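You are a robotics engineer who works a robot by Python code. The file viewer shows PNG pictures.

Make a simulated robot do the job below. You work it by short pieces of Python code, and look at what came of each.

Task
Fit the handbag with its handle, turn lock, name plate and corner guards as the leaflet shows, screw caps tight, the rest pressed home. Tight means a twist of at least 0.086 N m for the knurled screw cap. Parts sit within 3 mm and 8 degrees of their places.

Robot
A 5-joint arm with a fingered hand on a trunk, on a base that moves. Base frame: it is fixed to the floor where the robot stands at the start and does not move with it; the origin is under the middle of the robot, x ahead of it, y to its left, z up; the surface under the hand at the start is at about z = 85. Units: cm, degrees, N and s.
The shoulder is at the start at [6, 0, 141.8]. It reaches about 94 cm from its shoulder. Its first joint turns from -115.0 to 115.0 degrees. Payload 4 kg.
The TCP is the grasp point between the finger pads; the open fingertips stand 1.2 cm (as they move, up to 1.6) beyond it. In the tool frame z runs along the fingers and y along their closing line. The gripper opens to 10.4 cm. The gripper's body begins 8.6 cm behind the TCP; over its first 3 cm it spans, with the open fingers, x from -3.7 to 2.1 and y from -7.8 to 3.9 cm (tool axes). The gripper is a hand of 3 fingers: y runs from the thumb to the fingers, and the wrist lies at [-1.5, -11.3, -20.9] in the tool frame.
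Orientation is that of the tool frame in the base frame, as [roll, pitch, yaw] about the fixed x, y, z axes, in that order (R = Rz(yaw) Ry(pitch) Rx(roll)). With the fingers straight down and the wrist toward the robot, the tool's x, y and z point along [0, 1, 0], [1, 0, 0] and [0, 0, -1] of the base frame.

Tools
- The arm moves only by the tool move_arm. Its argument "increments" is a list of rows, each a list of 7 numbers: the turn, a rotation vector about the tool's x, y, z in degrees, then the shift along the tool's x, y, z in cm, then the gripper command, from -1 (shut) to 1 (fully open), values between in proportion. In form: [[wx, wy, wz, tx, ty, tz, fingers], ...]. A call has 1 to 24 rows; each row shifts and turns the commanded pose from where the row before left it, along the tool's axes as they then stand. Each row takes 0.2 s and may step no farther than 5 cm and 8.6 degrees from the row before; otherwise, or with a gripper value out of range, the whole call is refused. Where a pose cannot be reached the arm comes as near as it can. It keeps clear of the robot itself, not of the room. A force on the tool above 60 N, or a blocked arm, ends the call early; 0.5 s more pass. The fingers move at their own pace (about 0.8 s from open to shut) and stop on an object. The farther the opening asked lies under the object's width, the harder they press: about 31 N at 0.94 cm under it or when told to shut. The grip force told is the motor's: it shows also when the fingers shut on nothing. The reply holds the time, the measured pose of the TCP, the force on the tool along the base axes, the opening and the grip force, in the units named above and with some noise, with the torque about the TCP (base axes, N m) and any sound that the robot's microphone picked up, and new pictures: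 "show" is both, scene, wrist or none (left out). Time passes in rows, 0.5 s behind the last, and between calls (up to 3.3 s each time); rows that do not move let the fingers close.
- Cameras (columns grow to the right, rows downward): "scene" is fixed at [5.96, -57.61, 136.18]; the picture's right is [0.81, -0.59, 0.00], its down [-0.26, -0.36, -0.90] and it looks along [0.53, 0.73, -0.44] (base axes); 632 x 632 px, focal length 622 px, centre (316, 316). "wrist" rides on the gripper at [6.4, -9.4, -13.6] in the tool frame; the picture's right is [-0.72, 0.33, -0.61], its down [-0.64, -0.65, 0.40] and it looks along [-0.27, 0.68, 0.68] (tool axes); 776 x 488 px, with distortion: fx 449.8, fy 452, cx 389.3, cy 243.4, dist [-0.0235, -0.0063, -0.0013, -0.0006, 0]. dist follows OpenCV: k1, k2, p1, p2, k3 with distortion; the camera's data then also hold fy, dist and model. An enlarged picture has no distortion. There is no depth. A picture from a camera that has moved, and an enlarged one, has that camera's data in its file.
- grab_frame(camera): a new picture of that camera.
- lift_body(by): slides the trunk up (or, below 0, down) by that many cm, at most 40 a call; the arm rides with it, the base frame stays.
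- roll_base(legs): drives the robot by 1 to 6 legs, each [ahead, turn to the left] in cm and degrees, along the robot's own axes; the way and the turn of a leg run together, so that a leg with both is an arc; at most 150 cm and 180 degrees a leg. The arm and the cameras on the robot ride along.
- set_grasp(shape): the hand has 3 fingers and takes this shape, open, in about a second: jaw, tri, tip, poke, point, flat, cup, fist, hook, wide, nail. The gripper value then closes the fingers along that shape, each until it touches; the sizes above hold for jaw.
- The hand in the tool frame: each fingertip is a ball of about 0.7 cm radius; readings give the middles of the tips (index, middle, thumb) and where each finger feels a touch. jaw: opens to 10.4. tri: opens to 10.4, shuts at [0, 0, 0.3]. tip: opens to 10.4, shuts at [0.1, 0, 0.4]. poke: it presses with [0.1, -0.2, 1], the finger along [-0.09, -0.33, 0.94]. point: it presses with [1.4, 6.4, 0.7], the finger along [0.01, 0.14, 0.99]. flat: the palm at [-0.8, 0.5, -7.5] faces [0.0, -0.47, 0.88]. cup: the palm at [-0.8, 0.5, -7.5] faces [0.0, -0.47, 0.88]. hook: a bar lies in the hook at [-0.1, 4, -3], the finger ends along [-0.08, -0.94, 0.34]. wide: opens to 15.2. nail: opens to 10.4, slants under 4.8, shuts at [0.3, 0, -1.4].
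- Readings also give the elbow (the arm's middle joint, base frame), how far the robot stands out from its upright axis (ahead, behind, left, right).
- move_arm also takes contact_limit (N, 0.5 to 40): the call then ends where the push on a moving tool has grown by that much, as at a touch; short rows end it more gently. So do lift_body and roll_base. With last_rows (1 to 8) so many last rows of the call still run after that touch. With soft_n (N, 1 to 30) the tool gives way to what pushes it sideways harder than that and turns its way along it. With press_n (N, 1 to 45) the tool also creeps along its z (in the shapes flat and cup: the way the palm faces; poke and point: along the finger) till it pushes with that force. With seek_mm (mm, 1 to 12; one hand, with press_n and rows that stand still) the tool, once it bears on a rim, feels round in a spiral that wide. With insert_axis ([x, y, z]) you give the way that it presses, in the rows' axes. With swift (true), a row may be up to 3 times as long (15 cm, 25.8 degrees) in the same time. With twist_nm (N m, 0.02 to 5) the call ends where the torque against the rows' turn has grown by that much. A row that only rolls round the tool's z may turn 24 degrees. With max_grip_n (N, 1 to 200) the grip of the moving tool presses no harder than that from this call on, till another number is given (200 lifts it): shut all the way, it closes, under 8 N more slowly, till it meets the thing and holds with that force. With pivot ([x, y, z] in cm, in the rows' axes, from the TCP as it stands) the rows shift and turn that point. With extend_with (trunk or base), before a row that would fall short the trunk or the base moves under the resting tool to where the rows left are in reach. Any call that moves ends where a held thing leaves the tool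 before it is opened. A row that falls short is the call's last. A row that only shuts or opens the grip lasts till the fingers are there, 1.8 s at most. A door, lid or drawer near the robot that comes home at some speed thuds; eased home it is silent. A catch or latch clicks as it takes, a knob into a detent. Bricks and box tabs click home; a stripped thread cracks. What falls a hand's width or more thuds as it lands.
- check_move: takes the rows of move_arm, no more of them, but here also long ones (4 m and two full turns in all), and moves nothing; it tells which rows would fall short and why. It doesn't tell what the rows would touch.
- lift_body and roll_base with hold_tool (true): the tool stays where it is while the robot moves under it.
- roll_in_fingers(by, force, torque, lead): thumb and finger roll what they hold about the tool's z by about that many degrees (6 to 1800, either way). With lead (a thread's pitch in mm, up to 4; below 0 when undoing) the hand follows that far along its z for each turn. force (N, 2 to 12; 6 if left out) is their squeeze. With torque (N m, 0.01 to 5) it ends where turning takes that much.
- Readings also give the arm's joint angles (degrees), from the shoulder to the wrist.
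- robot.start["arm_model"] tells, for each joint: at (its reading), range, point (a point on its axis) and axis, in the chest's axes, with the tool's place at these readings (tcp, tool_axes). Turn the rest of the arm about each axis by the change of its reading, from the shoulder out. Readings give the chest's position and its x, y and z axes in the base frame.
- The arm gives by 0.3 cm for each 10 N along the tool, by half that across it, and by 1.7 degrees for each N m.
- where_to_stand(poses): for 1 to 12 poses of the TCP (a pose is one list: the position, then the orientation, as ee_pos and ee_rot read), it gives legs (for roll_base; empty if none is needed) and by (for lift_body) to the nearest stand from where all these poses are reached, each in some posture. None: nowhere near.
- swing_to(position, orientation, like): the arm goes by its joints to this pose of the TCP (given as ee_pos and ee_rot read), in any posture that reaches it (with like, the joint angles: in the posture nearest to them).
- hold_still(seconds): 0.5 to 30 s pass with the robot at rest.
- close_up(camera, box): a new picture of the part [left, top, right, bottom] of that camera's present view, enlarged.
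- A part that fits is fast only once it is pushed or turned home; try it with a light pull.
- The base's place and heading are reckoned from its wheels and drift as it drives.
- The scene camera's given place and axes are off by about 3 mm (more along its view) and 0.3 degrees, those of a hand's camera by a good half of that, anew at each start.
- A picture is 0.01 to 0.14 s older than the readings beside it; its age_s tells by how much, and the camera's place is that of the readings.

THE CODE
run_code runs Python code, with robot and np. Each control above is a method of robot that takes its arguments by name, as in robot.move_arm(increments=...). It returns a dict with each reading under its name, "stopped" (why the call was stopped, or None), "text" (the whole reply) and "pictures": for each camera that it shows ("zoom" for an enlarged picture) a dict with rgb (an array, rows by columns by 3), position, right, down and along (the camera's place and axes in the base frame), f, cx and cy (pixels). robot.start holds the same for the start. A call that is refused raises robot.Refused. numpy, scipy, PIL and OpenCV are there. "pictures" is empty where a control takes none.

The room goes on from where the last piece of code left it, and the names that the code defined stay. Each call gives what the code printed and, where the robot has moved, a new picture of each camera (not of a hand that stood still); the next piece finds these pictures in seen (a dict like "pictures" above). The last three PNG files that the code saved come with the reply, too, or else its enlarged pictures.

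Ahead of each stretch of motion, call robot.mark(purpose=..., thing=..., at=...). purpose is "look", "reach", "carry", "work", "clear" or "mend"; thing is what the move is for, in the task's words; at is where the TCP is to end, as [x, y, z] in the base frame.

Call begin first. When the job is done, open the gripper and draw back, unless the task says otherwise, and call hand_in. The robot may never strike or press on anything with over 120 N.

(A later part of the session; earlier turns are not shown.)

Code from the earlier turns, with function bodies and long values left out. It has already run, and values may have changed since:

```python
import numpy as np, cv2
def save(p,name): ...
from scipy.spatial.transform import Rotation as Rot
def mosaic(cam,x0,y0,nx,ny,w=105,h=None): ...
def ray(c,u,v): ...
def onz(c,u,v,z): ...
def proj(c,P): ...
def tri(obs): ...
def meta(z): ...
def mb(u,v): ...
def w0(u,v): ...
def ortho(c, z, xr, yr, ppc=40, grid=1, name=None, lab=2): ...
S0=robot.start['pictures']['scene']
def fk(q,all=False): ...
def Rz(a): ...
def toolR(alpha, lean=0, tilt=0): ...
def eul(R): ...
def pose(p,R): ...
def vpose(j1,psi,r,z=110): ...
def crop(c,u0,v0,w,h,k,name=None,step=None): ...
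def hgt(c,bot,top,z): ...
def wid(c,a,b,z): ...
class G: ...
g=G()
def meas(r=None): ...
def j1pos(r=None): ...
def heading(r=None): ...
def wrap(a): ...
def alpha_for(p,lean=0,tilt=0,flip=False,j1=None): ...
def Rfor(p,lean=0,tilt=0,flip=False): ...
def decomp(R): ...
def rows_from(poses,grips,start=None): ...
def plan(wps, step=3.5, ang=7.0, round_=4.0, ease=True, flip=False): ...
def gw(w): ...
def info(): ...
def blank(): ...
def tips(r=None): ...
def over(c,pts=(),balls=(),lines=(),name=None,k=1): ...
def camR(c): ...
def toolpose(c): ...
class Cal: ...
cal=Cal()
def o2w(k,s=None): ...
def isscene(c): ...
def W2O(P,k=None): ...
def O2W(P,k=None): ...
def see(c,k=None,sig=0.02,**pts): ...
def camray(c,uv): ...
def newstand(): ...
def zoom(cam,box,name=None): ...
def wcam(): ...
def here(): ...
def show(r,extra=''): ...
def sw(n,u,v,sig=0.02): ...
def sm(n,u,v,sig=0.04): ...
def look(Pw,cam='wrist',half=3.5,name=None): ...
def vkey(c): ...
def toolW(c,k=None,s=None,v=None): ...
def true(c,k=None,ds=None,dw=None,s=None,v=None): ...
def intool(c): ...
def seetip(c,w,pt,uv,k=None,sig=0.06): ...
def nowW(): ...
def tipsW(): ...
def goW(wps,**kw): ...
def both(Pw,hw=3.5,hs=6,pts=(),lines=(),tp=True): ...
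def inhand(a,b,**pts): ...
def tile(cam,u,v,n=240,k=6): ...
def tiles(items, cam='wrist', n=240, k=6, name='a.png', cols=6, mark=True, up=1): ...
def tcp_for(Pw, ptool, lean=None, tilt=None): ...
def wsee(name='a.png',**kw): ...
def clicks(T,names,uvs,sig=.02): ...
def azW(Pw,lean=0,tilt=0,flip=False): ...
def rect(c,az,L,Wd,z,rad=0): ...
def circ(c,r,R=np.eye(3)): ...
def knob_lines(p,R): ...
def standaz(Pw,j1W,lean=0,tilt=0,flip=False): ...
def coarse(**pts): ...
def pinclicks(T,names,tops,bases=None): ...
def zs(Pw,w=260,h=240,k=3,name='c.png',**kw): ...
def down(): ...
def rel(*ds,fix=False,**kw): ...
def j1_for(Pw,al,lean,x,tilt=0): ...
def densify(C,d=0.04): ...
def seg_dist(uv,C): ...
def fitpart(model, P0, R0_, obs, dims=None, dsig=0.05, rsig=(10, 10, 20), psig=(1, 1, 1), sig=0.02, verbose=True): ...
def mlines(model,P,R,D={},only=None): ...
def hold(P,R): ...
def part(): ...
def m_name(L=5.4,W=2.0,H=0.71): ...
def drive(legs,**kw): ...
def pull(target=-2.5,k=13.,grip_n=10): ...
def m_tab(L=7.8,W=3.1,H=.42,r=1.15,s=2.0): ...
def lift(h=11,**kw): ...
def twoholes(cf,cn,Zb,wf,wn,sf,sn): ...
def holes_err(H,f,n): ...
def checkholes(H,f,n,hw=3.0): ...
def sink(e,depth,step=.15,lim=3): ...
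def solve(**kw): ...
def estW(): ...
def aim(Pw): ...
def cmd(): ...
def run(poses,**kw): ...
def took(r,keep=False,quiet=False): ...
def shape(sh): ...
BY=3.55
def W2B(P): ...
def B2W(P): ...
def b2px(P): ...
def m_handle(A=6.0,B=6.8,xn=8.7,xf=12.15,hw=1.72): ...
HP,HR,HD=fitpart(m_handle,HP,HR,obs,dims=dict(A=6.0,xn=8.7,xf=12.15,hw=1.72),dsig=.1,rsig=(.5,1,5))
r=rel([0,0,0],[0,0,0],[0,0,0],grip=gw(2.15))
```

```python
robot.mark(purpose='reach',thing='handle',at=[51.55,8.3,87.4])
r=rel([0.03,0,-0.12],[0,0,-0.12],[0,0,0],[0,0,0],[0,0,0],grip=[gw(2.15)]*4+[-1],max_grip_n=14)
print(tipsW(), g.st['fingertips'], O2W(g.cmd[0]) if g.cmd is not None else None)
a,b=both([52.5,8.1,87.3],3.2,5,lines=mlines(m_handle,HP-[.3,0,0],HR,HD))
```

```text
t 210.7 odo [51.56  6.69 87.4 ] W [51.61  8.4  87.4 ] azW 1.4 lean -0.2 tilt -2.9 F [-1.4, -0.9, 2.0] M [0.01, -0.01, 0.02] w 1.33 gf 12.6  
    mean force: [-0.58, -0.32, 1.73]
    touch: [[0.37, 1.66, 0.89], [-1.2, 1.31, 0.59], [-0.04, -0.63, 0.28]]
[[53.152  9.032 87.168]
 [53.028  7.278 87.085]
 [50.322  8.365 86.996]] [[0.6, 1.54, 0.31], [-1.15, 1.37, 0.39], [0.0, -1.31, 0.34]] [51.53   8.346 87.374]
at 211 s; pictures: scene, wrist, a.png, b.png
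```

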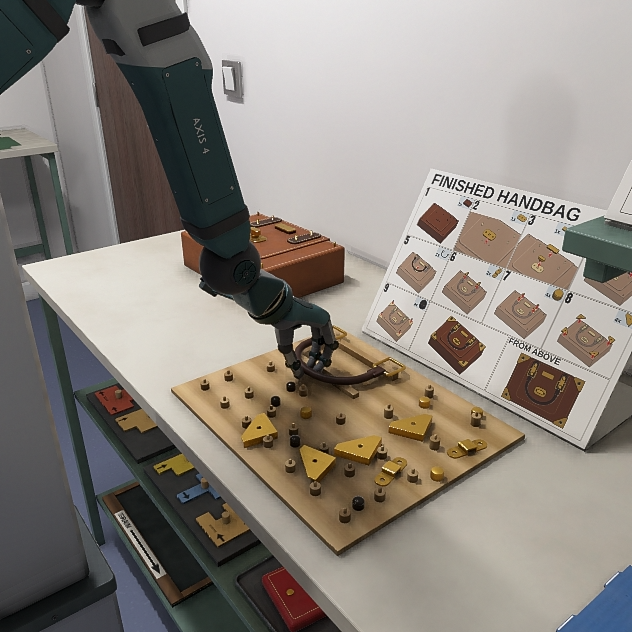

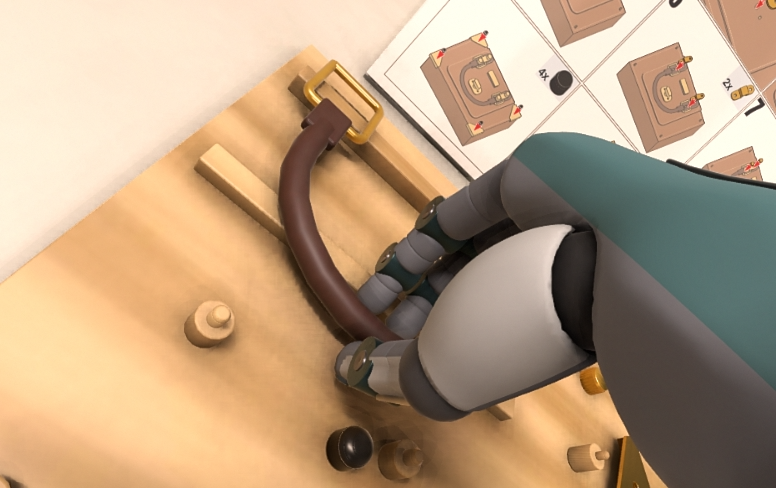

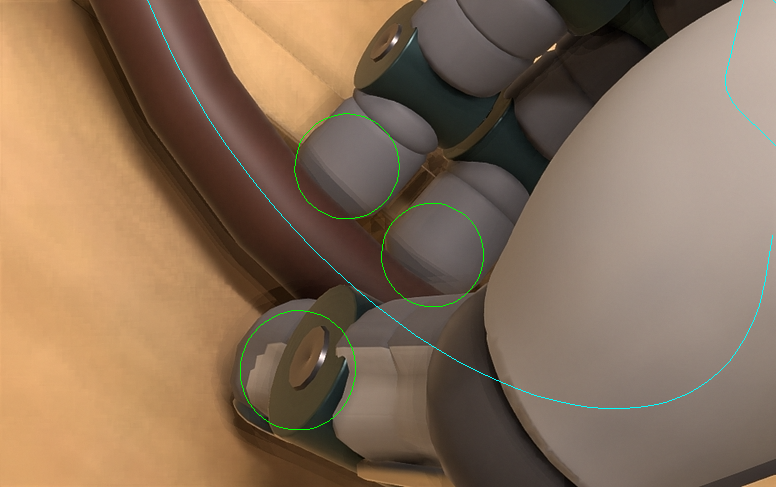

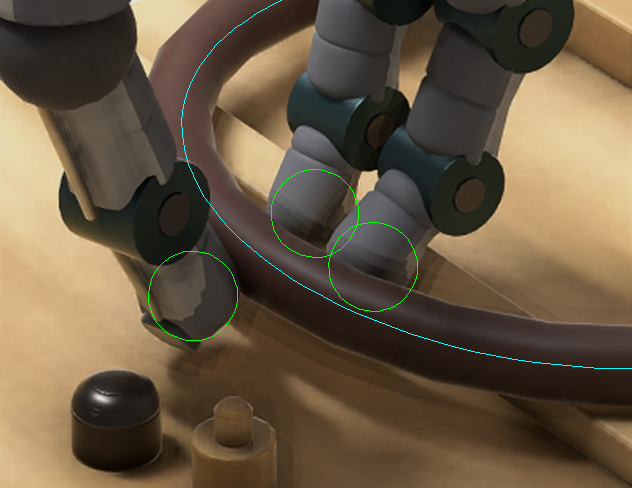

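```python
robot.mark(purpose='carry',thing='handle',at=[62.3,48.3,94.5])
r=rel([-0.05,0,.2],[0,0,.3],[0,0,.6],[0,0,1.2],[0,0,2],[0,0,3],[0,0,2.5],[0,0,1.2],[0,0,.5],grip=-1,max_grip_n=16)
print(tipsW(), g.st['fingertips'])
dz=np.array([-.3,0,11.5])
Za=look(HP+dz+[9,6,0],'wrist',4.2); Zb=look(HP+dz+[1,1,0],'wrist',4.5)
u,v=proj(true(S0),HP+dz+[6,0,0]); MH3,_=mosaic('scene',u-75,v-38,2,1,w=75,h=75); MH3['k']=cal.k
L=mlines(m_handle,HP+dz,HR,HD)
over(true(Za),lines=L,name='a.png'); over(true(Zb),lines=L,name='b.png'); over(true(MH3),lines=L,name='c.png')
```

```text
t 212.8 odo [51.49  6.71 98.83] W [51.55  8.41 98.83] azW 1.2 lean -0.1 tilt -2.8 F [0.0, -0.1, -0.1] M [0.0, -0.01, 0.01] w 1.05 gf 15.6  
    touch: [[0.6, 0.91, 0.26], [-1.23, 0.83, 0.33], [-0.15, -0.53, 0.2]]
[[52.826  8.986 98.621]
 [52.832  7.356 98.573]
 [50.535  8.469 98.587]] [[0.55, 1.28, 0.27], [-1.08, 1.25, 0.32], [0.08, -1.02, 0.19]]
at 213 s; pictures: scene, wrist, a.png, b.png, c.png
```

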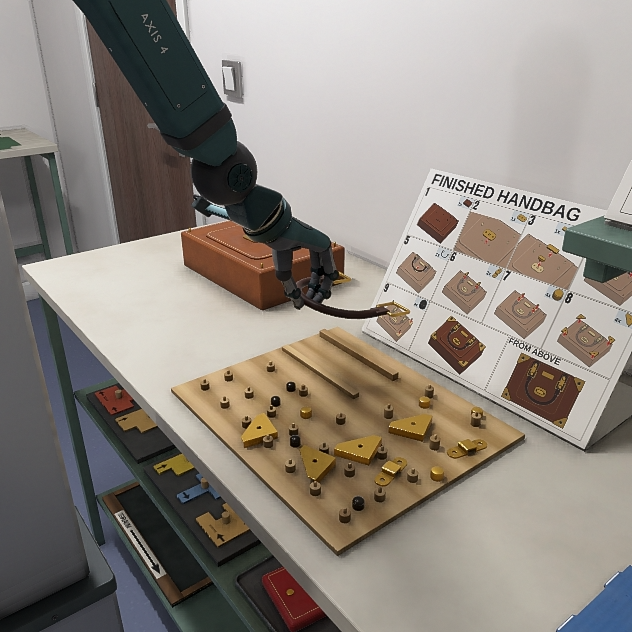

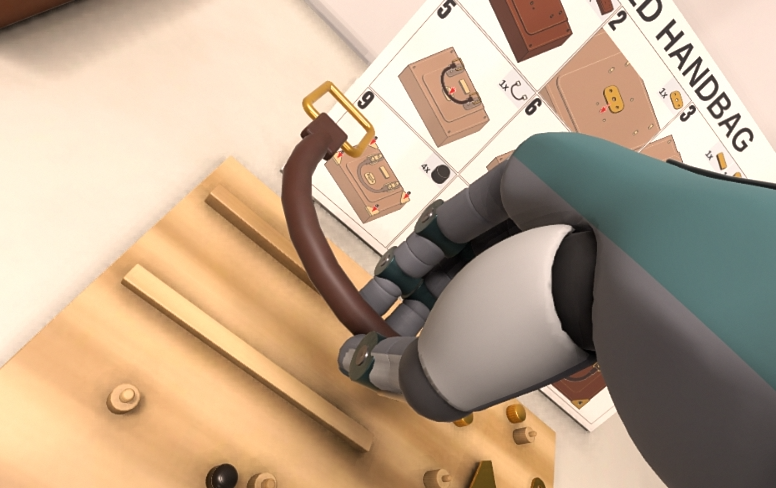

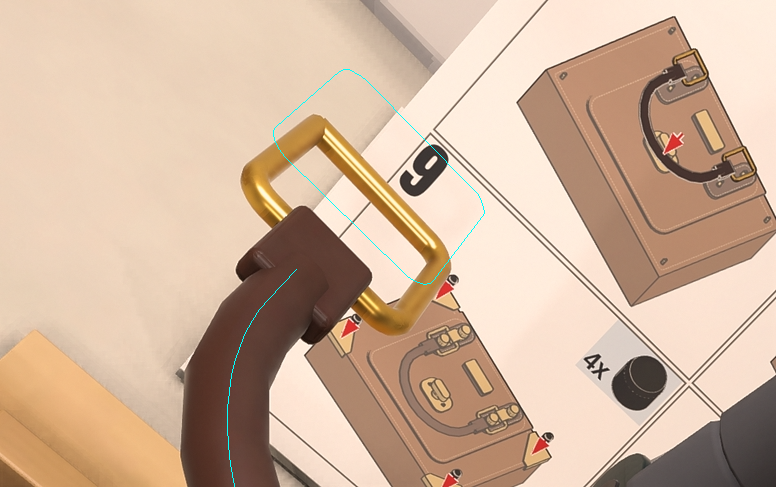

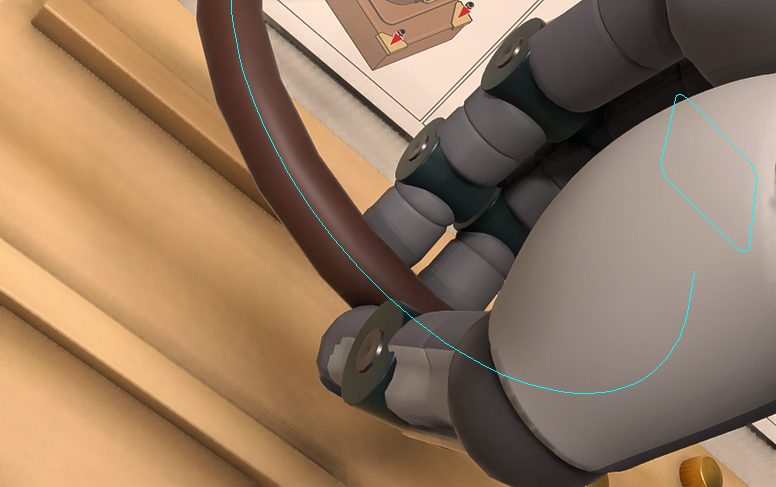

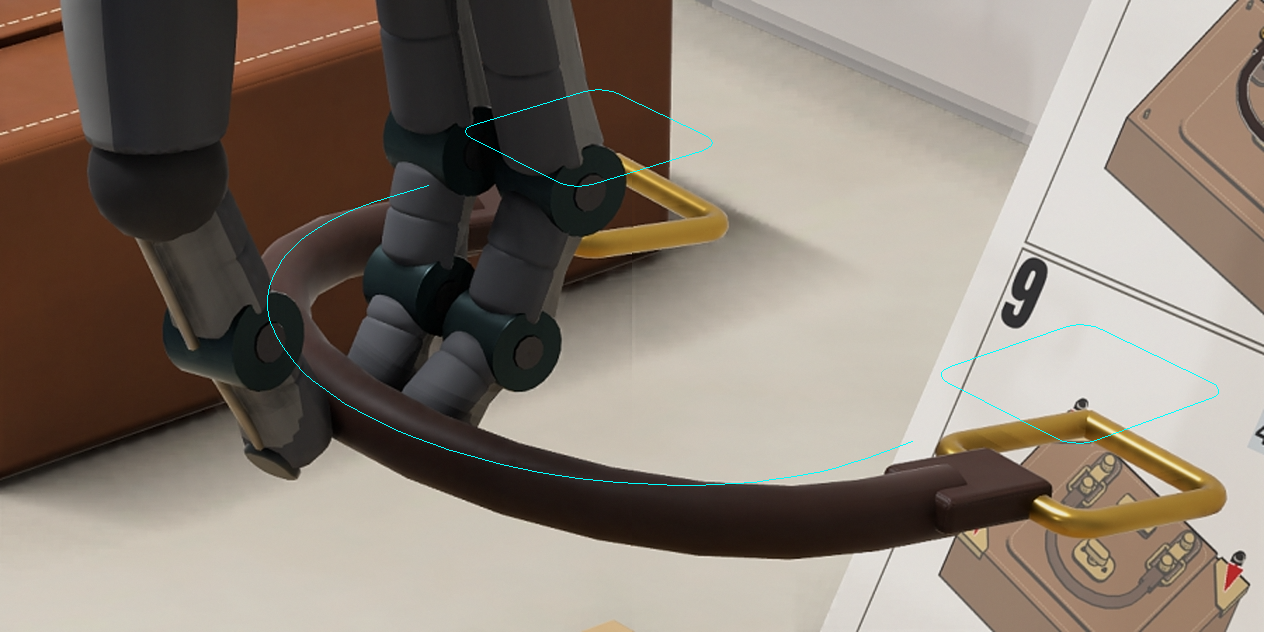

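```python
a,b,s=true(Za),true(Zb),true(MH3)
obs=[(a,'rl',[(340,150),(380,196),(420,240),(295,140),(270,160),(432,285),(415,312),(268,207),(368,305)]),
 (a,'tube',[(255,325),(232,385),(228,450)]),(b,'tube',[(230,20),(243,95),(285,180),(335,250),(385,292)]),
 (s,'rl',[(640,173),(690,203),(620,241),(680,232)]),(s,'rr',[(1120,433),(1180,468),(990,436),(1050,424),(1120,520),(1180,507)]),
 (s,'tube',[(330,243),(420,437),(520,477),(650,511),(780,521),(880,510)])]
mh=lambda: m_handle(**HD)
P_,R_,_=fitpart(mh,HP+dz,HR@Rot.from_euler('y',8,degrees=True).as_matrix(),obs,rsig=(5,5,5))
hold(P_,R_)
L=mlines(mh,P_,R_); over(a,lines=L,name='a.png'); over(s,lines=L,name='b.png')
HT=B2W([6.29-HD['xf'],0,94.2]); print('target apex',HT)
tcpT=HT+(nowW()[0]-P_); print(tcpT, j1_for(tcpT,BY+(decomp(nowW()[1])[0]-eul(R_)[2]),0,-0.0,tilt=-3), O2W(j1pos()), heading()+cal.stand[cal.k][2])
```

```text
fit P [51.626  7.978 98.734] rpy [ 1.268  6.971 -0.291] {} rms 0.062 max 0.154 sd [0.031 0.03  0.027 0.088 0.125 0.179]
in hand [-0.433  0.067  0.099] part rpy now [ 1.268  6.971 -0.291] tool az 1.2
target apex [62.41  48.092 94.2  ]
[62.33  48.523 94.294] (41.5, np.float64(50.3), np.float64(114.6)) [  0.446   5.855 119.82 ] 90.66939653318519
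at 213 s; pictures: a.png, b.png
```

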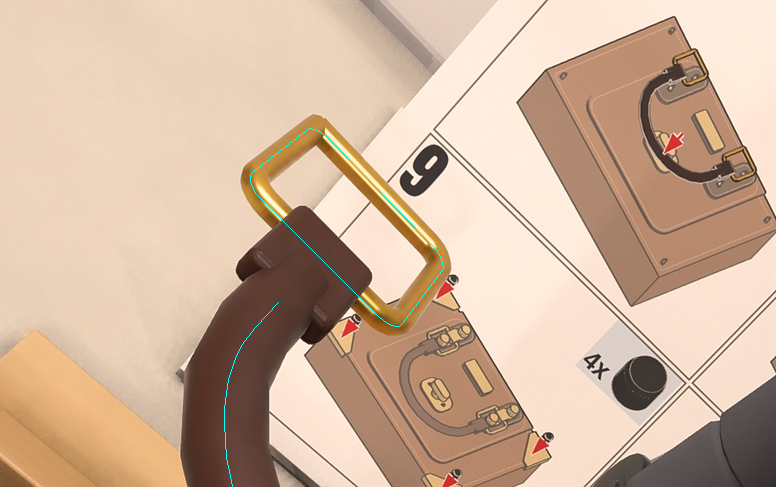

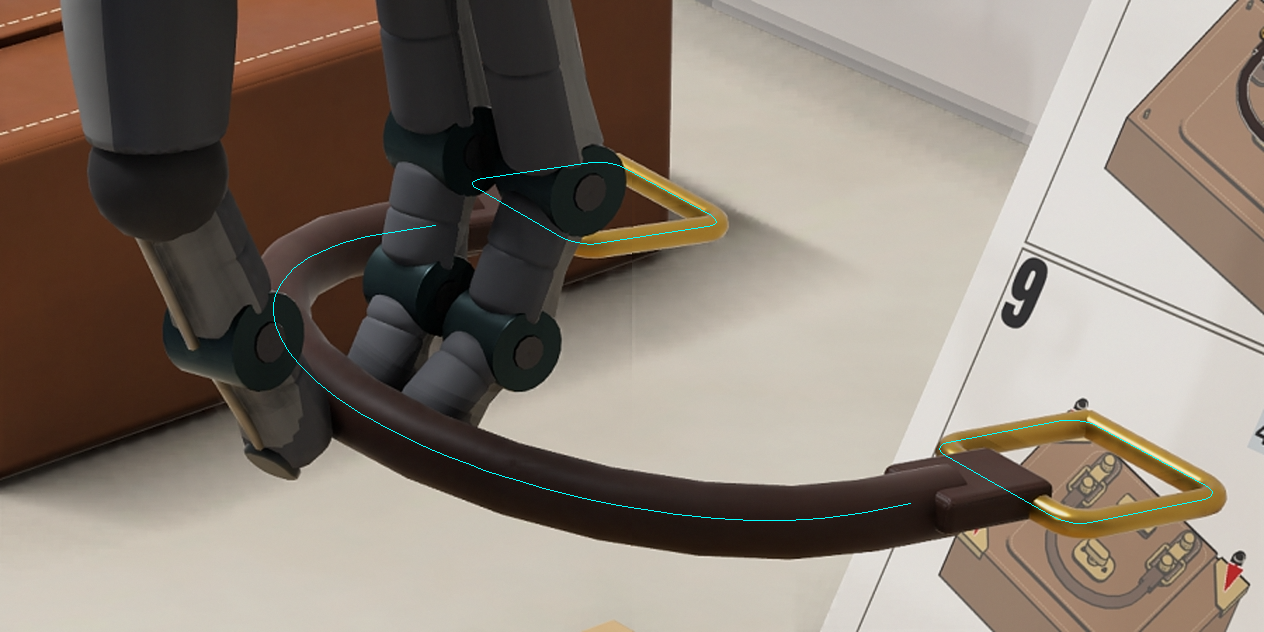

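```python
robot.mark(purpose='carry',thing='handle',at=[62.3,48.5,94.5])
r=drive([(35.5,0)])
P_,R_=part()
over(true(g.cam),pts=[cal.L[n+'_t'] for n in ('cfl','cnl','cnr','cfr','snl','sfl','snr','sfr')],lines=mlines(mh,P_,R_),name='a.png',k=1.6)
N_=['cfl','cnl','snl','sfl','cnr']
T=tiles(N_,n=280,k=3,cols=5,name='b.png')
```

```text
t 215.4 odo [52.19 42.43 98.92] W [51.15 44.14 98.92] azW 1.3 lean -0.2 tilt -2.9 F [-0.6, 0.0, -1.2] M [0.01, 0.06, -0.05] w 1.08 gf 15.6  
    touch: [[0.68, 0.97, 0.37], [-1.26, 0.75, 0.33], [-0.08, -0.6, 0.18]]
   J1 W [ -0.086  41.536 119.768] base W [-0.003 35.536] heading W 90.79
at 215 s; pictures: scene, wrist, a.png, b.png
```

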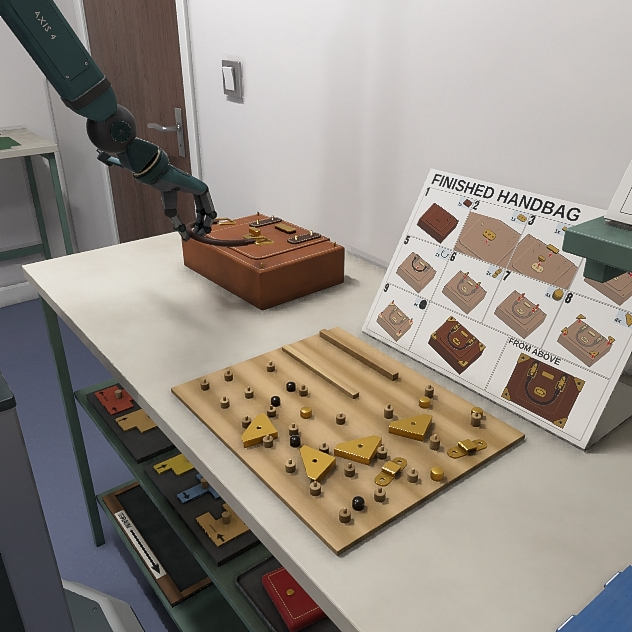

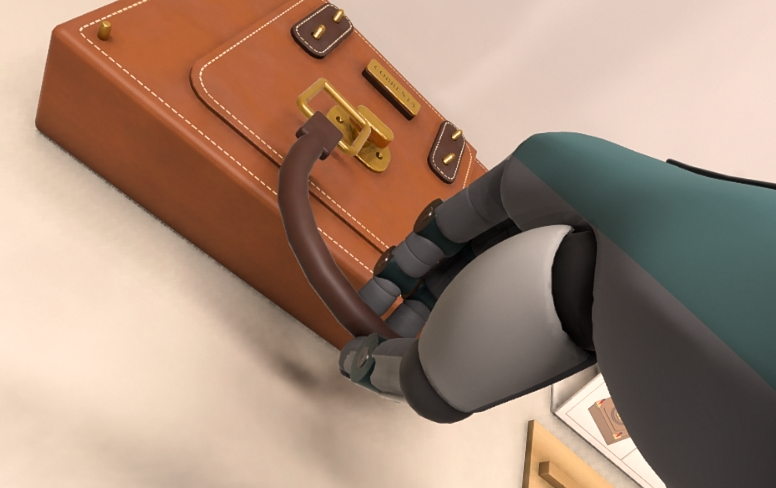

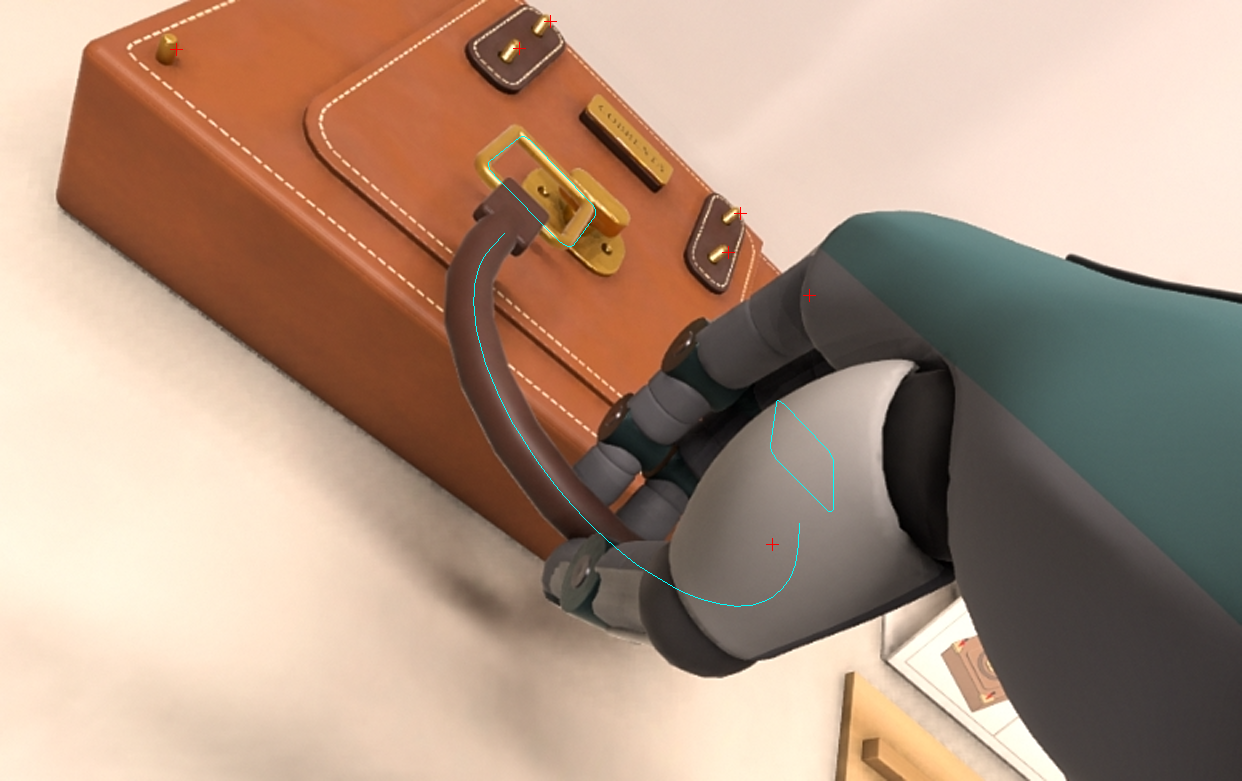

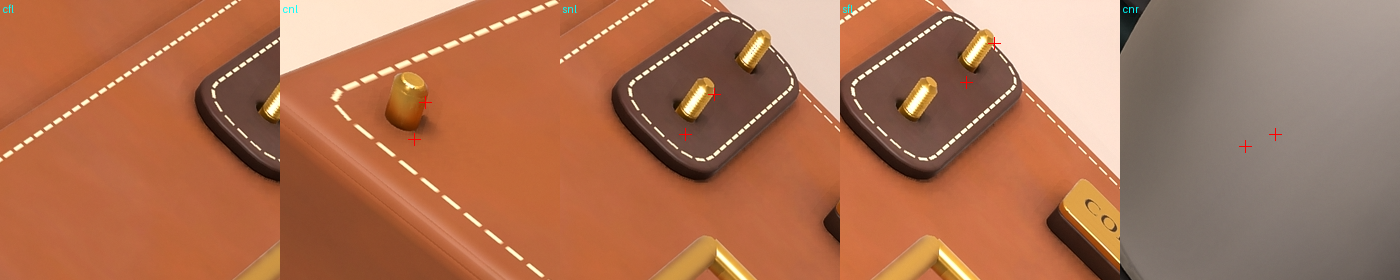

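```python
N_=['cnl','snl','sfl','snr','sfr']
T=tiles(N_,n=280,k=6,cols=5,name='b.png',mark=False)
```

```text
at 215 s; pictures: b.png
```

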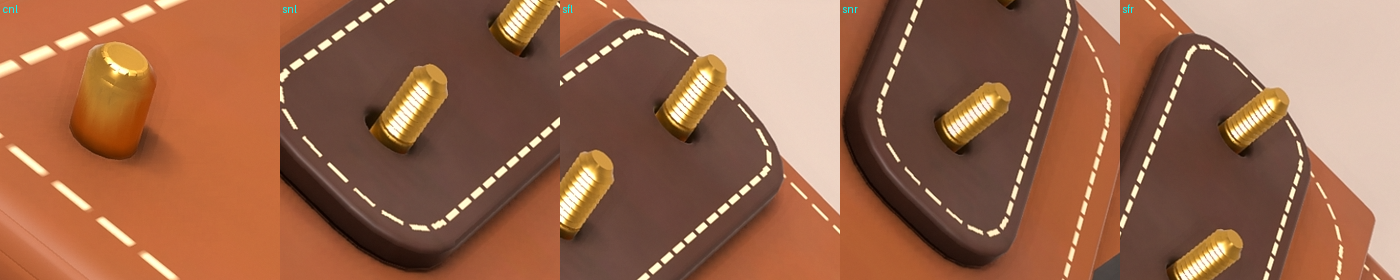

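```python
pinclicks(T,N_,[(124,55),(436,73),(716,62),(1002,92),(1281,96)],[(104,135),None,None,None,None]); solve(only=cal.k)
g.tilt=-7.5
FB=np.array([HD['xf'],0,0]); fb_tool=g.Pt+g.Rt@FB
tgt=tcp_for(B2W([6.29,0,95.35]),fb_tool); print(tgt, azW(tgt,0,g.tilt))
p0=nowW()[0]
r=goW([tgt+[-2,-.8,2.2],tgt],grip=-1,step=3.0,round_=3)
P_,R_=part(); print(P_,eul(R_))
def hlook():
    P_,R_=part()
    Za=look(P_+R_@[10,6.8,-.3],'wrist',4.0); Zb=look(P_+[1,1,0],'wrist',4.5)
    u,v=proj(true(S0),P_+[7,0,0]); M,_=mosaic('scene',u-55,v-27,2,1,w=55,h=55); M['k']=cal.k
    L=mlines(mh,P_,R_); pts=[cal.L[n+'_t'] for n in ('snl','sfl','snr','sfr')]
    over(true(Za),lines=L,pts=pts,name='a.png'); over(true(Zb),lines=L,name='b.png'); over(true(M),lines=L,pts=pts,name='c.png'); return Za,Zb,M
Za,Zb,M=hlook()
```

```text
rms cm 0.015 worst [(('snl_t', 12, 'W'), [-0.02, -0.0]), (('cnl_b', 12, 'W'), [-0.01, -0.03]), (('sfr_t', 12, 'W'), [0.01, -0.01])]
stand 12 [-0.816 -0.617  2.095] view [-0.    -0.007 -0.027 -0.03  -0.016  0.005]
[62.307 48.395 95.929] 5.567293780667705
t 217.3 odo [63.44 46.71 95.91] W [62.17 48.37 95.91] azW 5.7 lean -0.1 tilt -7.4 F [0.6, 0.7, 0.0] M [-0.03, 0.06, -0.02] w 1.08 gf 15.8  
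    touch: [[0.72, 0.86, 0.32], [-1.21, 0.73, 0.32], [-0.09, -0.6, 0.16]]
[62.346 47.959 95.827] [1.425 2.456 4.182]
at 217 s; pictures: scene, wrist, a.png, b.png, c.png
```

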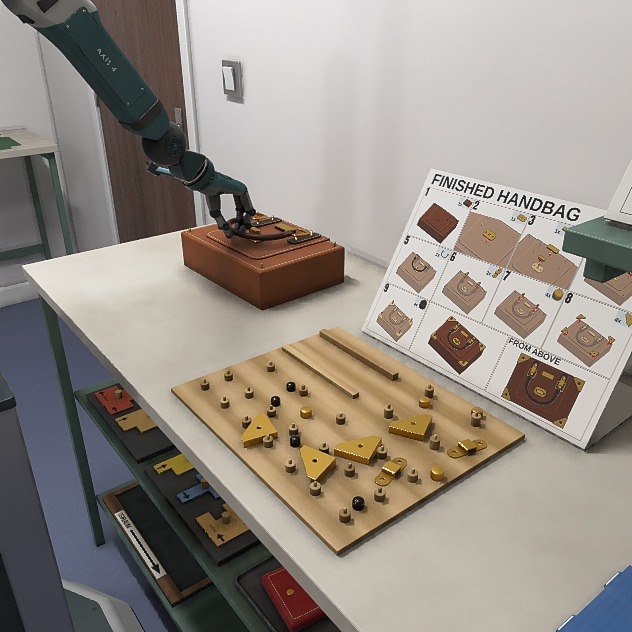

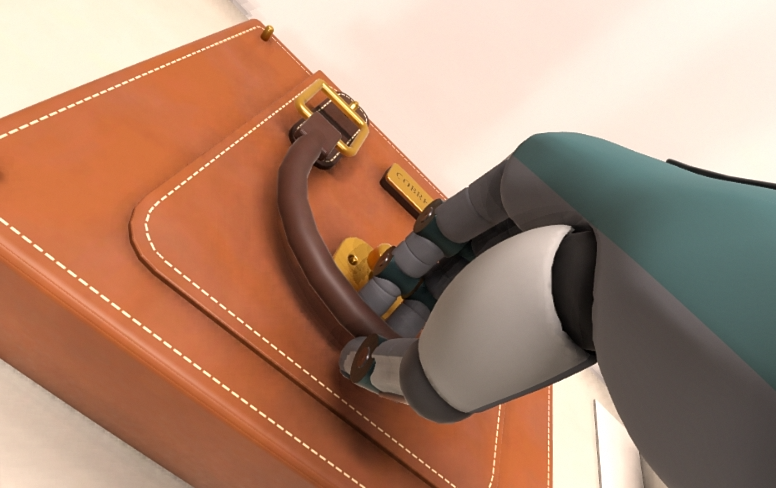

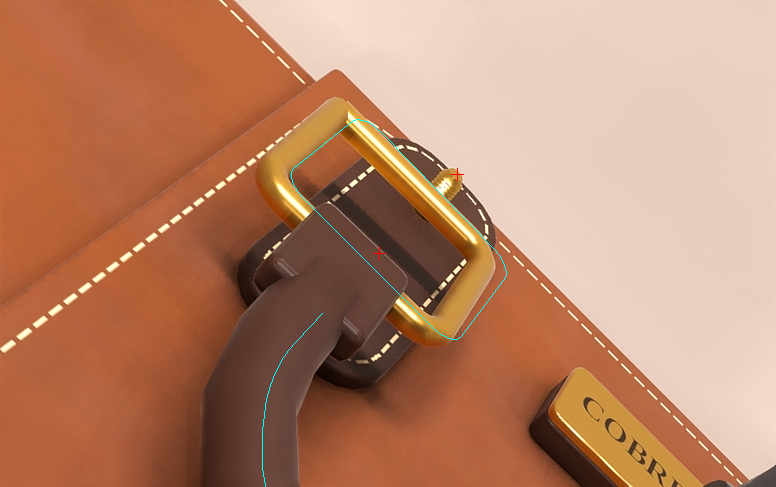

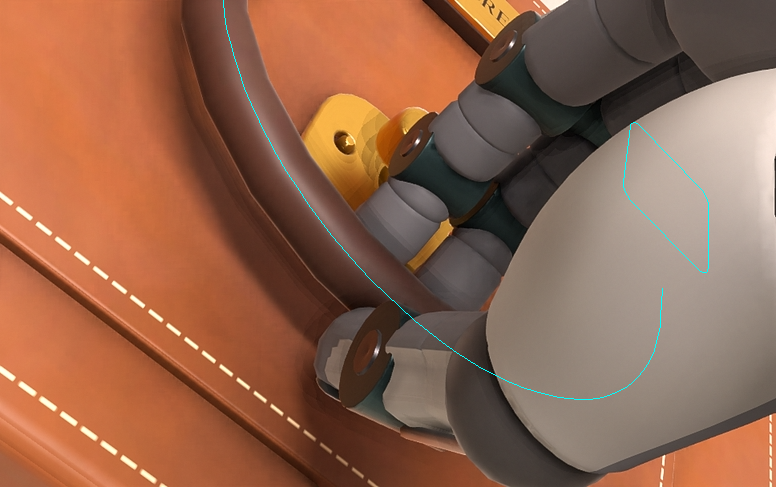

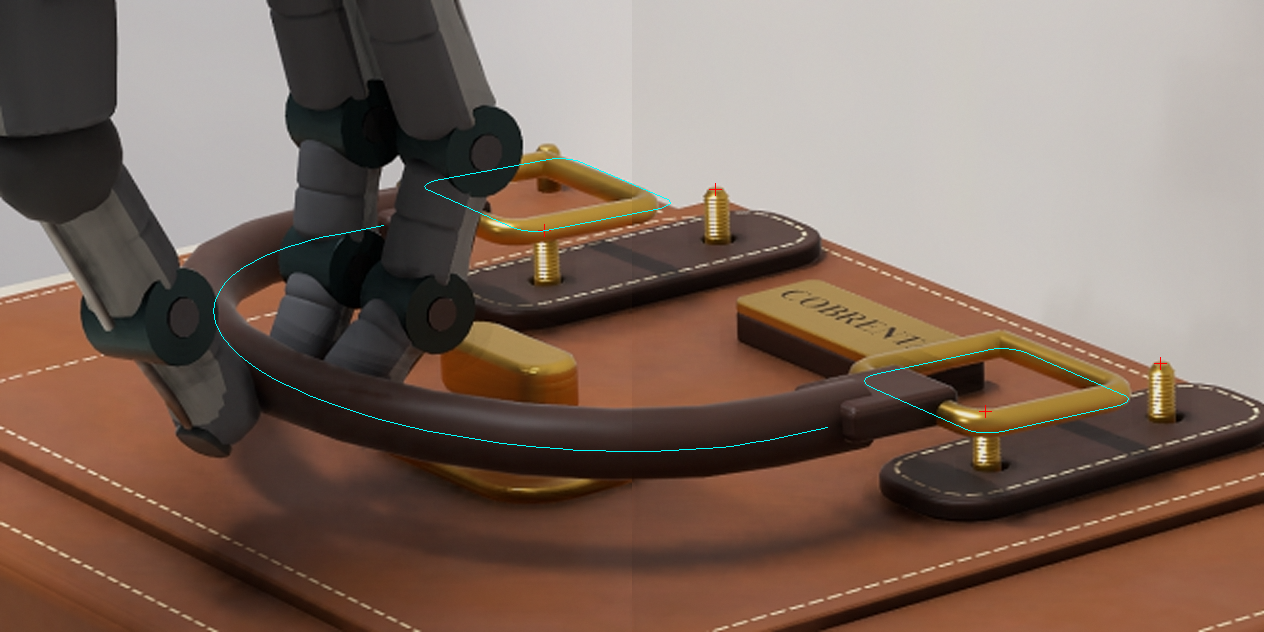

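```python
N_=['cfl','sfl']; 
a,b,s=true(Za),true(Zb),true(M)
obs=[(a,'rl',[(370,140),(410,180),(455,228),(315,125),(290,148),(472,285),(455,310),(290,205),(410,315)]),
 (a,'tube',[(280,335),(255,400),(250,460)]),(b,'tube',[(220,20),(240,105),(283,190),(335,255),(385,295)]),
 (s,'rl',[(590,175),(630,192),(540,230),(610,214)]),(s,'rr',[(1040,353),(1090,373),(900,358),(960,345),(1030,411),(1090,398)]),
 (s,'tube',[(250,238),(300,390),(420,422),(560,441),(700,441),(800,425)])]
P_,R_,_=fitpart(mh,P_,R_,obs,rsig=(5,5,5))
L=mlines(mh,P_,R_); over(a,lines=L,name='a.png'); over(s,lines=L,name='b.png')
for y in (6.8,-6.8): print('far bar',W2B(P_+R_@[HD['xf'],y,0]))
print('apex',W2B(P_))
T=tiles(N_,n=280,k=6,cols=5,name='c.png')
```

```text
fit P [62.202 47.944 95.934] rpy [1.054 2.748 6.044] {} rms 0.063 max 0.265 sd [0.031 0.037 0.022 0.101 0.083 0.208]
far bar [ 5.758  7.184 95.479]
far bar [ 6.338 -6.402 95.229]
apex [-6.012 -0.134 95.934]
at 217 s; pictures: a.png, b.png, c.png
```

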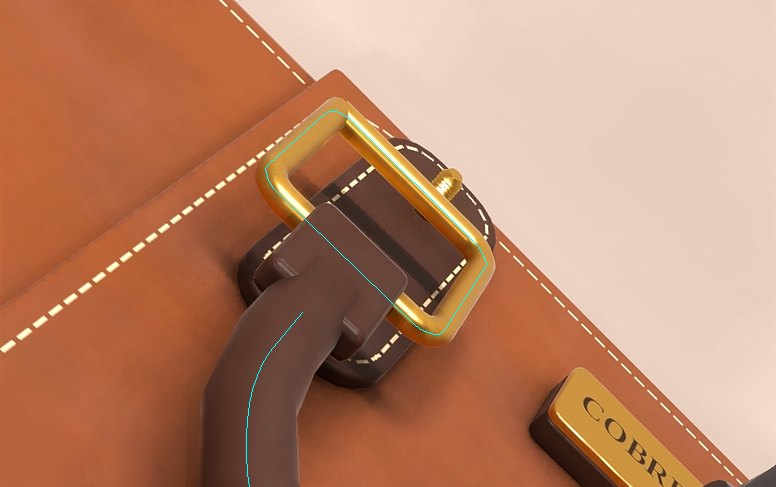

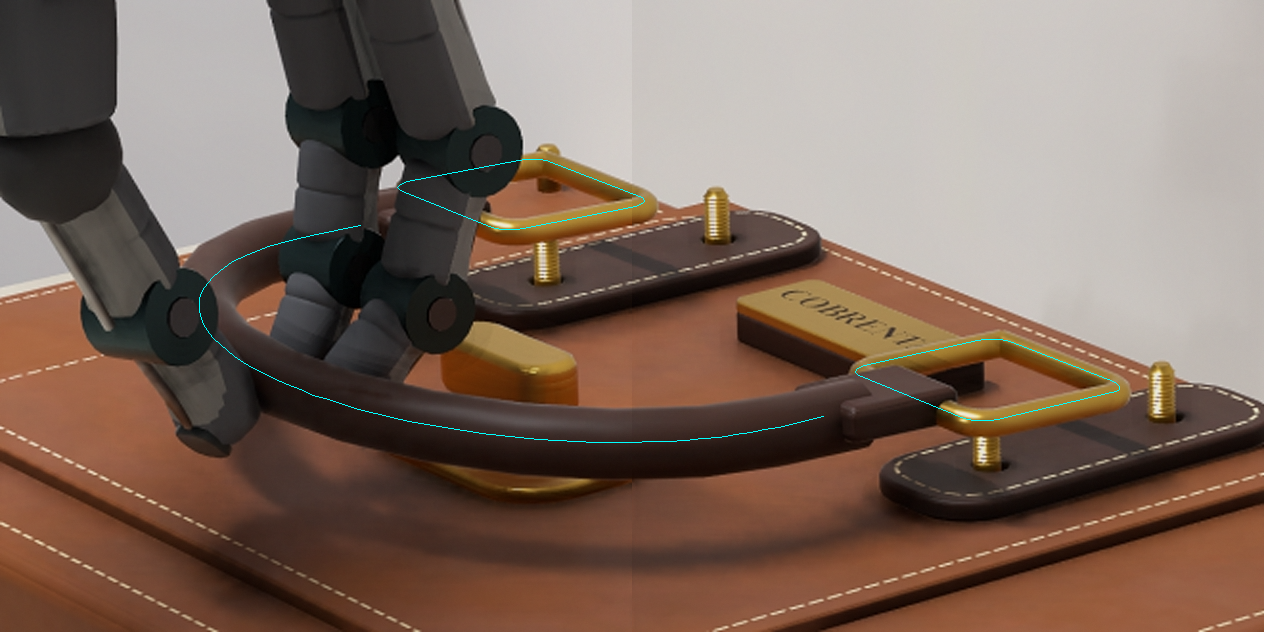

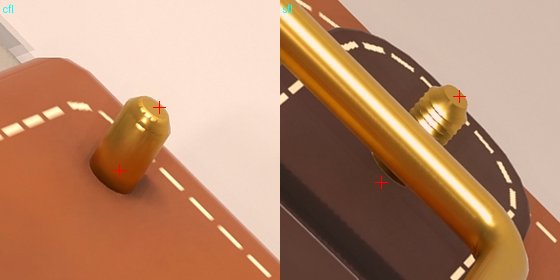

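```python
pinclicks(T,N_,[(151,106),(453,95)],[(113,175),None]); solve(only=cal.k)
a,b=true(Za),true(Zb)
obs=[(a,)+obs[0][1:],(a,)+obs[1][1:],(b,)+obs[2][1:],obs[3],obs[4],(s,'tube',[(300,390),(420,422),(560,441),(700,441),(800,425)])]
P_,R_,D_=fitpart(m_handle,P_,R_,obs,dims=HD,rsig=(5,5,5))
L=mlines(m_handle,P_,R_,D_); over(a,lines=L,name='a.png'); over(s,lines=L,name='b.png')
for y in (6.8,-6.8): print('far bar',W2B(P_+R_@[D_['xf'],y,0]))
print('apex',W2B(P_)); hold(P_,R_)
```

```text
rms cm 0.023 worst [(('cfl_b', 12, 'W'), [-0.01, -0.06]), (('snl_t', 12, 'W'), [-0.02, -0.0]), (('cnl_b', 12, 'W'), [-0.01, -0.02])]
stand 12 [-0.782 -0.603  2.063] view [ 0.038 -0.021  0.037  0.018 -0.008 -0.014]
fit P [62.276 47.941 95.888] rpy [0.895 2.509 5.769] {'A': np.float64(5.73), 'xn': np.float64(8.61), 'xf': np.float64(12.03), 'hw': np.float64(1.8)} rms 0.037 max 0.109 sd [0.04  0.035 0.027 0.087 0.129 0.195]
far bar [ 5.815  7.117 95.467]
far bar [ 6.332 -6.471 95.255]
apex [-5.938 -0.142 95.888]
in hand [-0.391 -0.02   0.055] part rpy now [0.895 2.509 5.769] tool az 5.6
at 217 s; pictures: a.png, b.png
```

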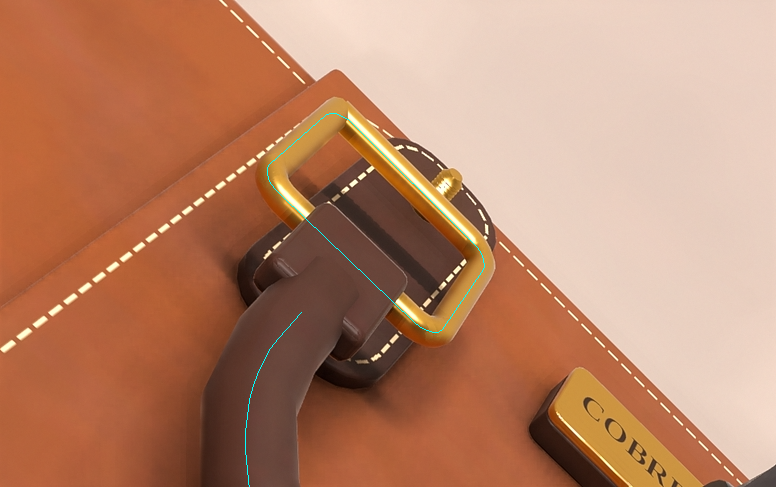

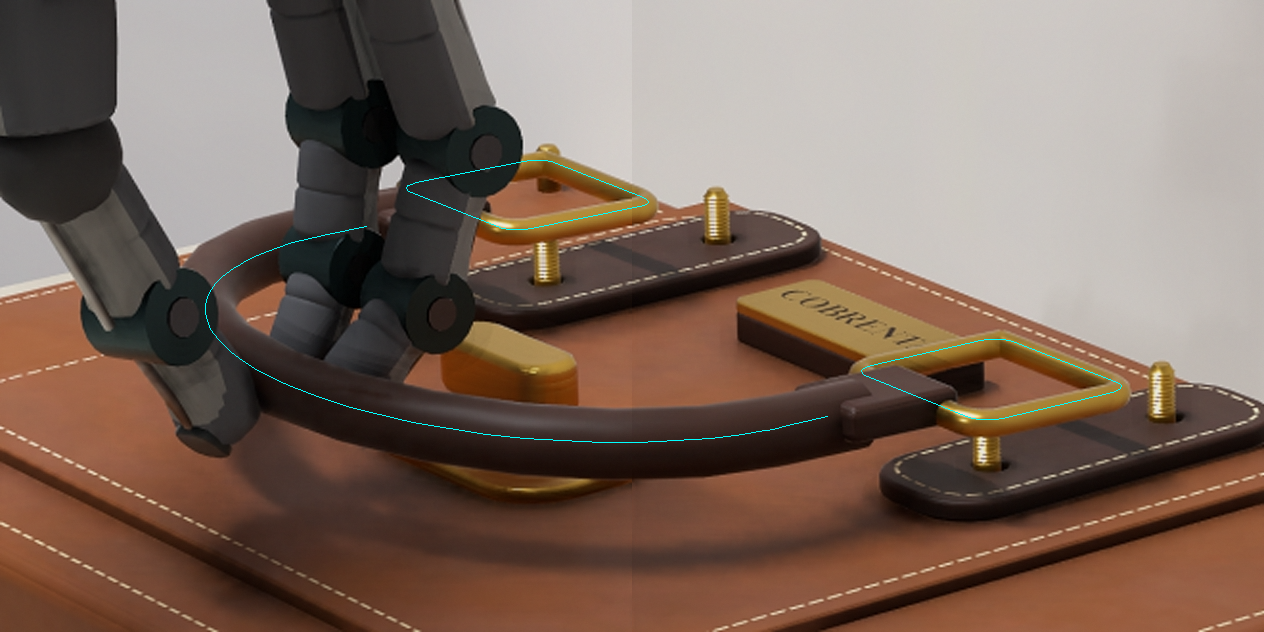

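```python
HD=D_; g.lean=1.6; FB=np.array([HD['xf'],0,0]); fb_tool=g.Pt+g.Rt@FB
tgt=tcp_for(B2W([6.29,0,94.55]),fb_tool); A,_=o2w(cal.k); Rn=A@Rfor(aim(tgt),g.lean,g.tilt); print(tgt,eul(Rn@g.Rt), nowW()[0])
d=tgt-estW()
r=rel([d[0]*.5,d[1]*.5,-.1],[d[0]*.5,d[1]*.5,-.15],[0,0,(d[2]+.25)*.6],[0,0,(d[2]+.25)*.4],[0,0,0],grip=-1)
P_,R_=part(); print(P_,eul(R_))
Za,Zb,M=hlook()
```

```text
[62.467 48.364 95.116] [2.554 2.373 4.124] [62.25  48.331 95.944]
t 218.7 odo [63.84 46.71 95.2 ] W [62.61 48.37 95.2 ] azW 5.5 lean -0.1 tilt -7.3 F [-0.5, -0.9, -0.2] M [0.04, 0.05, -0.03] w 0.99 gf 15.9  
    touch: [[0.66, 0.83, 0.39], [-1.19, 0.63, 0.3], [-0.07, -0.54, 0.19]]
[62.527 47.974 95.08 ] [0.84  2.537 5.673]
at 219 s; pictures: scene, wrist, a.png, b.png, c.png
```

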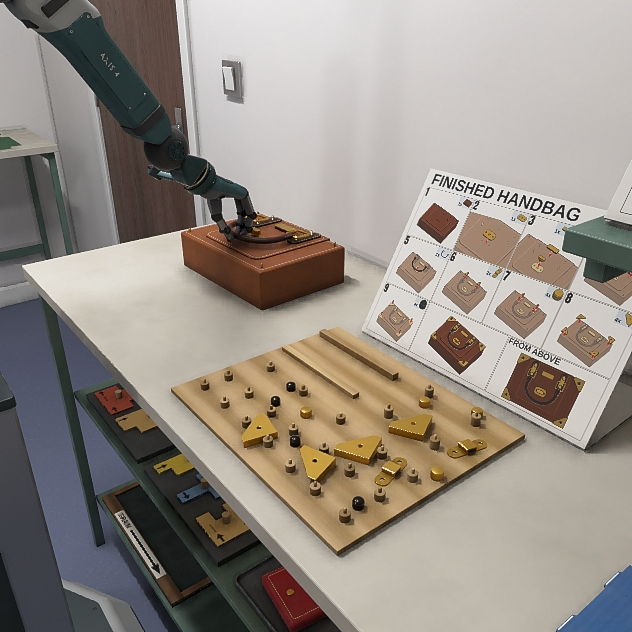

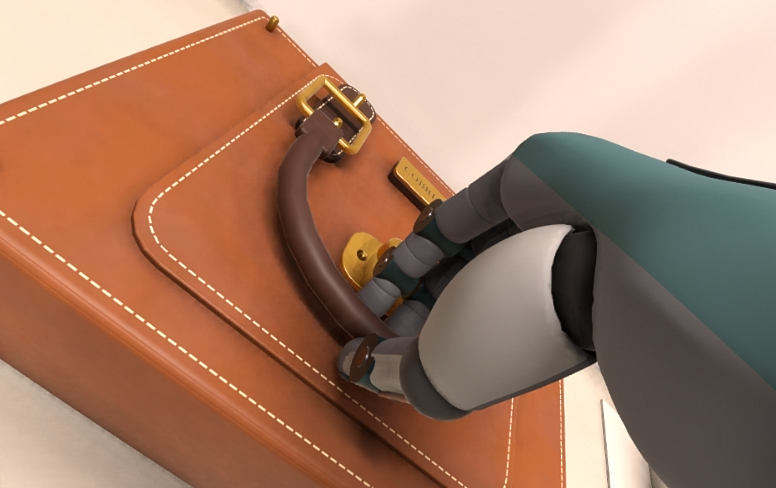

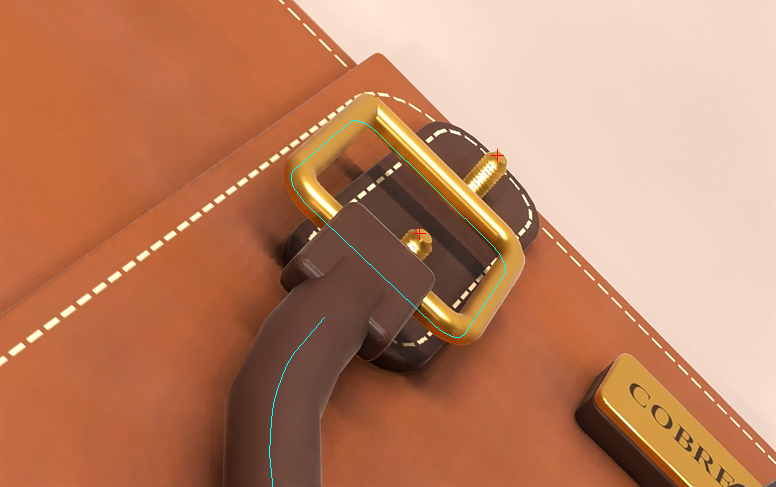

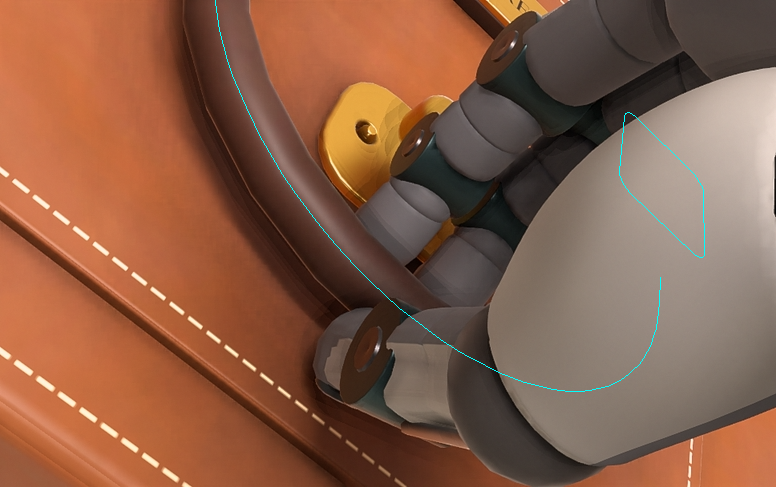

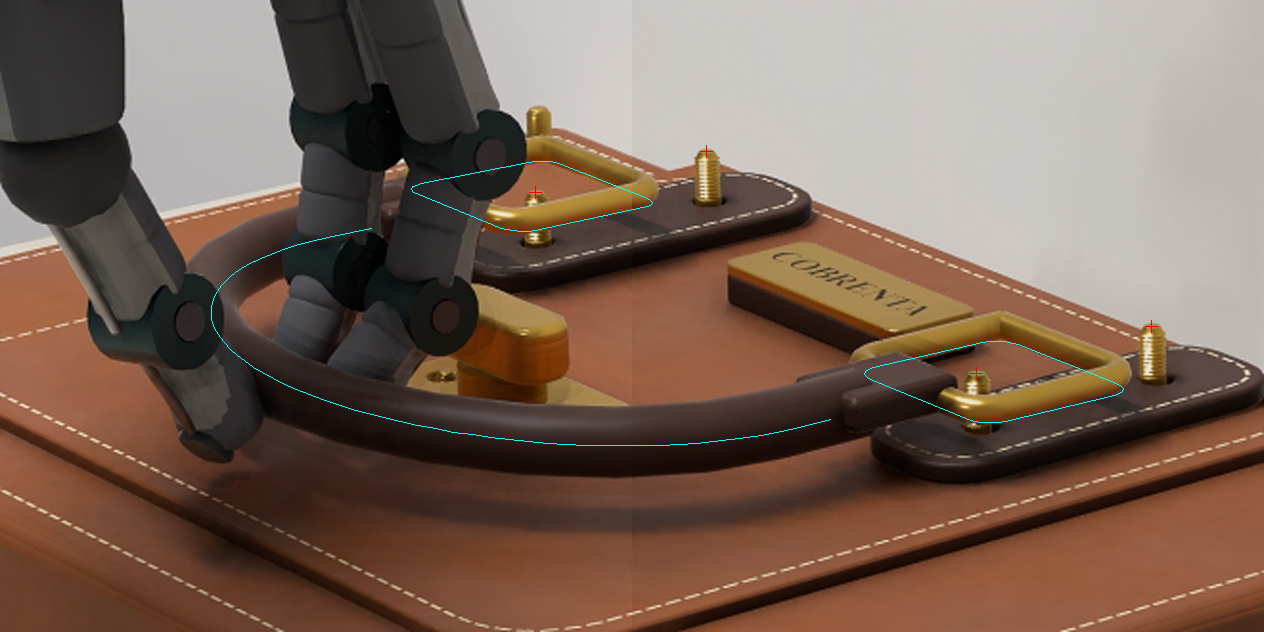

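```python
see(Za,sig=.02,sfl_t=(500,158),snl_t=(423,237)); solve(only=cal.k)
a,b,s=true(Za),true(Zb),true(M)
obs=[(a,'rl',[(400,137),(440,177),(485,225),(345,122),(318,146),(503,282),(485,310),(318,203),(440,313)]),
 (a,'tube',[(303,335),(275,400),(272,460)]),(b,'tube',[(218,20),(238,105),(282,190),(335,255),(385,295)]),
 (s,'rl',[(590,160),(630,177),(540,216),(610,200)]),(s,'rr',[(1040,335),(1090,356),(900,343),(960,328),(1030,402),(1090,387)]),
 (s,'tube',[(300,392),(420,423),(560,440),(700,438),(800,420)])]
P_,R_,_=fitpart(mh,P_,R_,obs,rsig=(5,5,5))
L=mlines(mh,P_,R_); over(a,lines=L,name='a.png'); over(s,lines=L,name='b.png')
for y in (6.8,-6.8): print('far bar',W2B(P_+R_@[HD['xf'],y,0]))
print('apex',W2B(P_)); hold(P_,R_); print(decomp(cmd()[1]),decomp(here()[1]))
```

```text
rms cm 0.021 worst [(('cfl_b', 12, 'W'), [-0.01, -0.06]), (('snl_t', 12, 'W'), [-0.02, -0.0]), (('cnl_b', 12, 'W'), [-0.01, -0.02])]
stand 12 [-0.805 -0.578  2.06 ] view [-0.037  0.042 -0.077 -0.006  0.013  0.003]
fit P [62.493 48.04  95.058] rpy [0.739 0.926 5.763] {} rms 0.043 max 0.116 sd [0.028 0.027 0.02  0.078 0.095 0.165]
far bar [ 6.045  7.202 94.951]
far bar [ 6.567 -6.386 94.775]
apex [-5.715 -0.056 95.058]
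in hand [-0.384 -0.1    0.051] part rpy now [0.739 0.926 5.763] tool az 5.5
(np.float64(1.6117719091923277), np.float64(1.5999999999999894), np.float64(-7.499999999999999)) (np.float64(3.456854096546819), np.float64(-0.12720881513577975), np.float64(-7.345657851422067))
at 219 s; pictures: a.png, b.png
```

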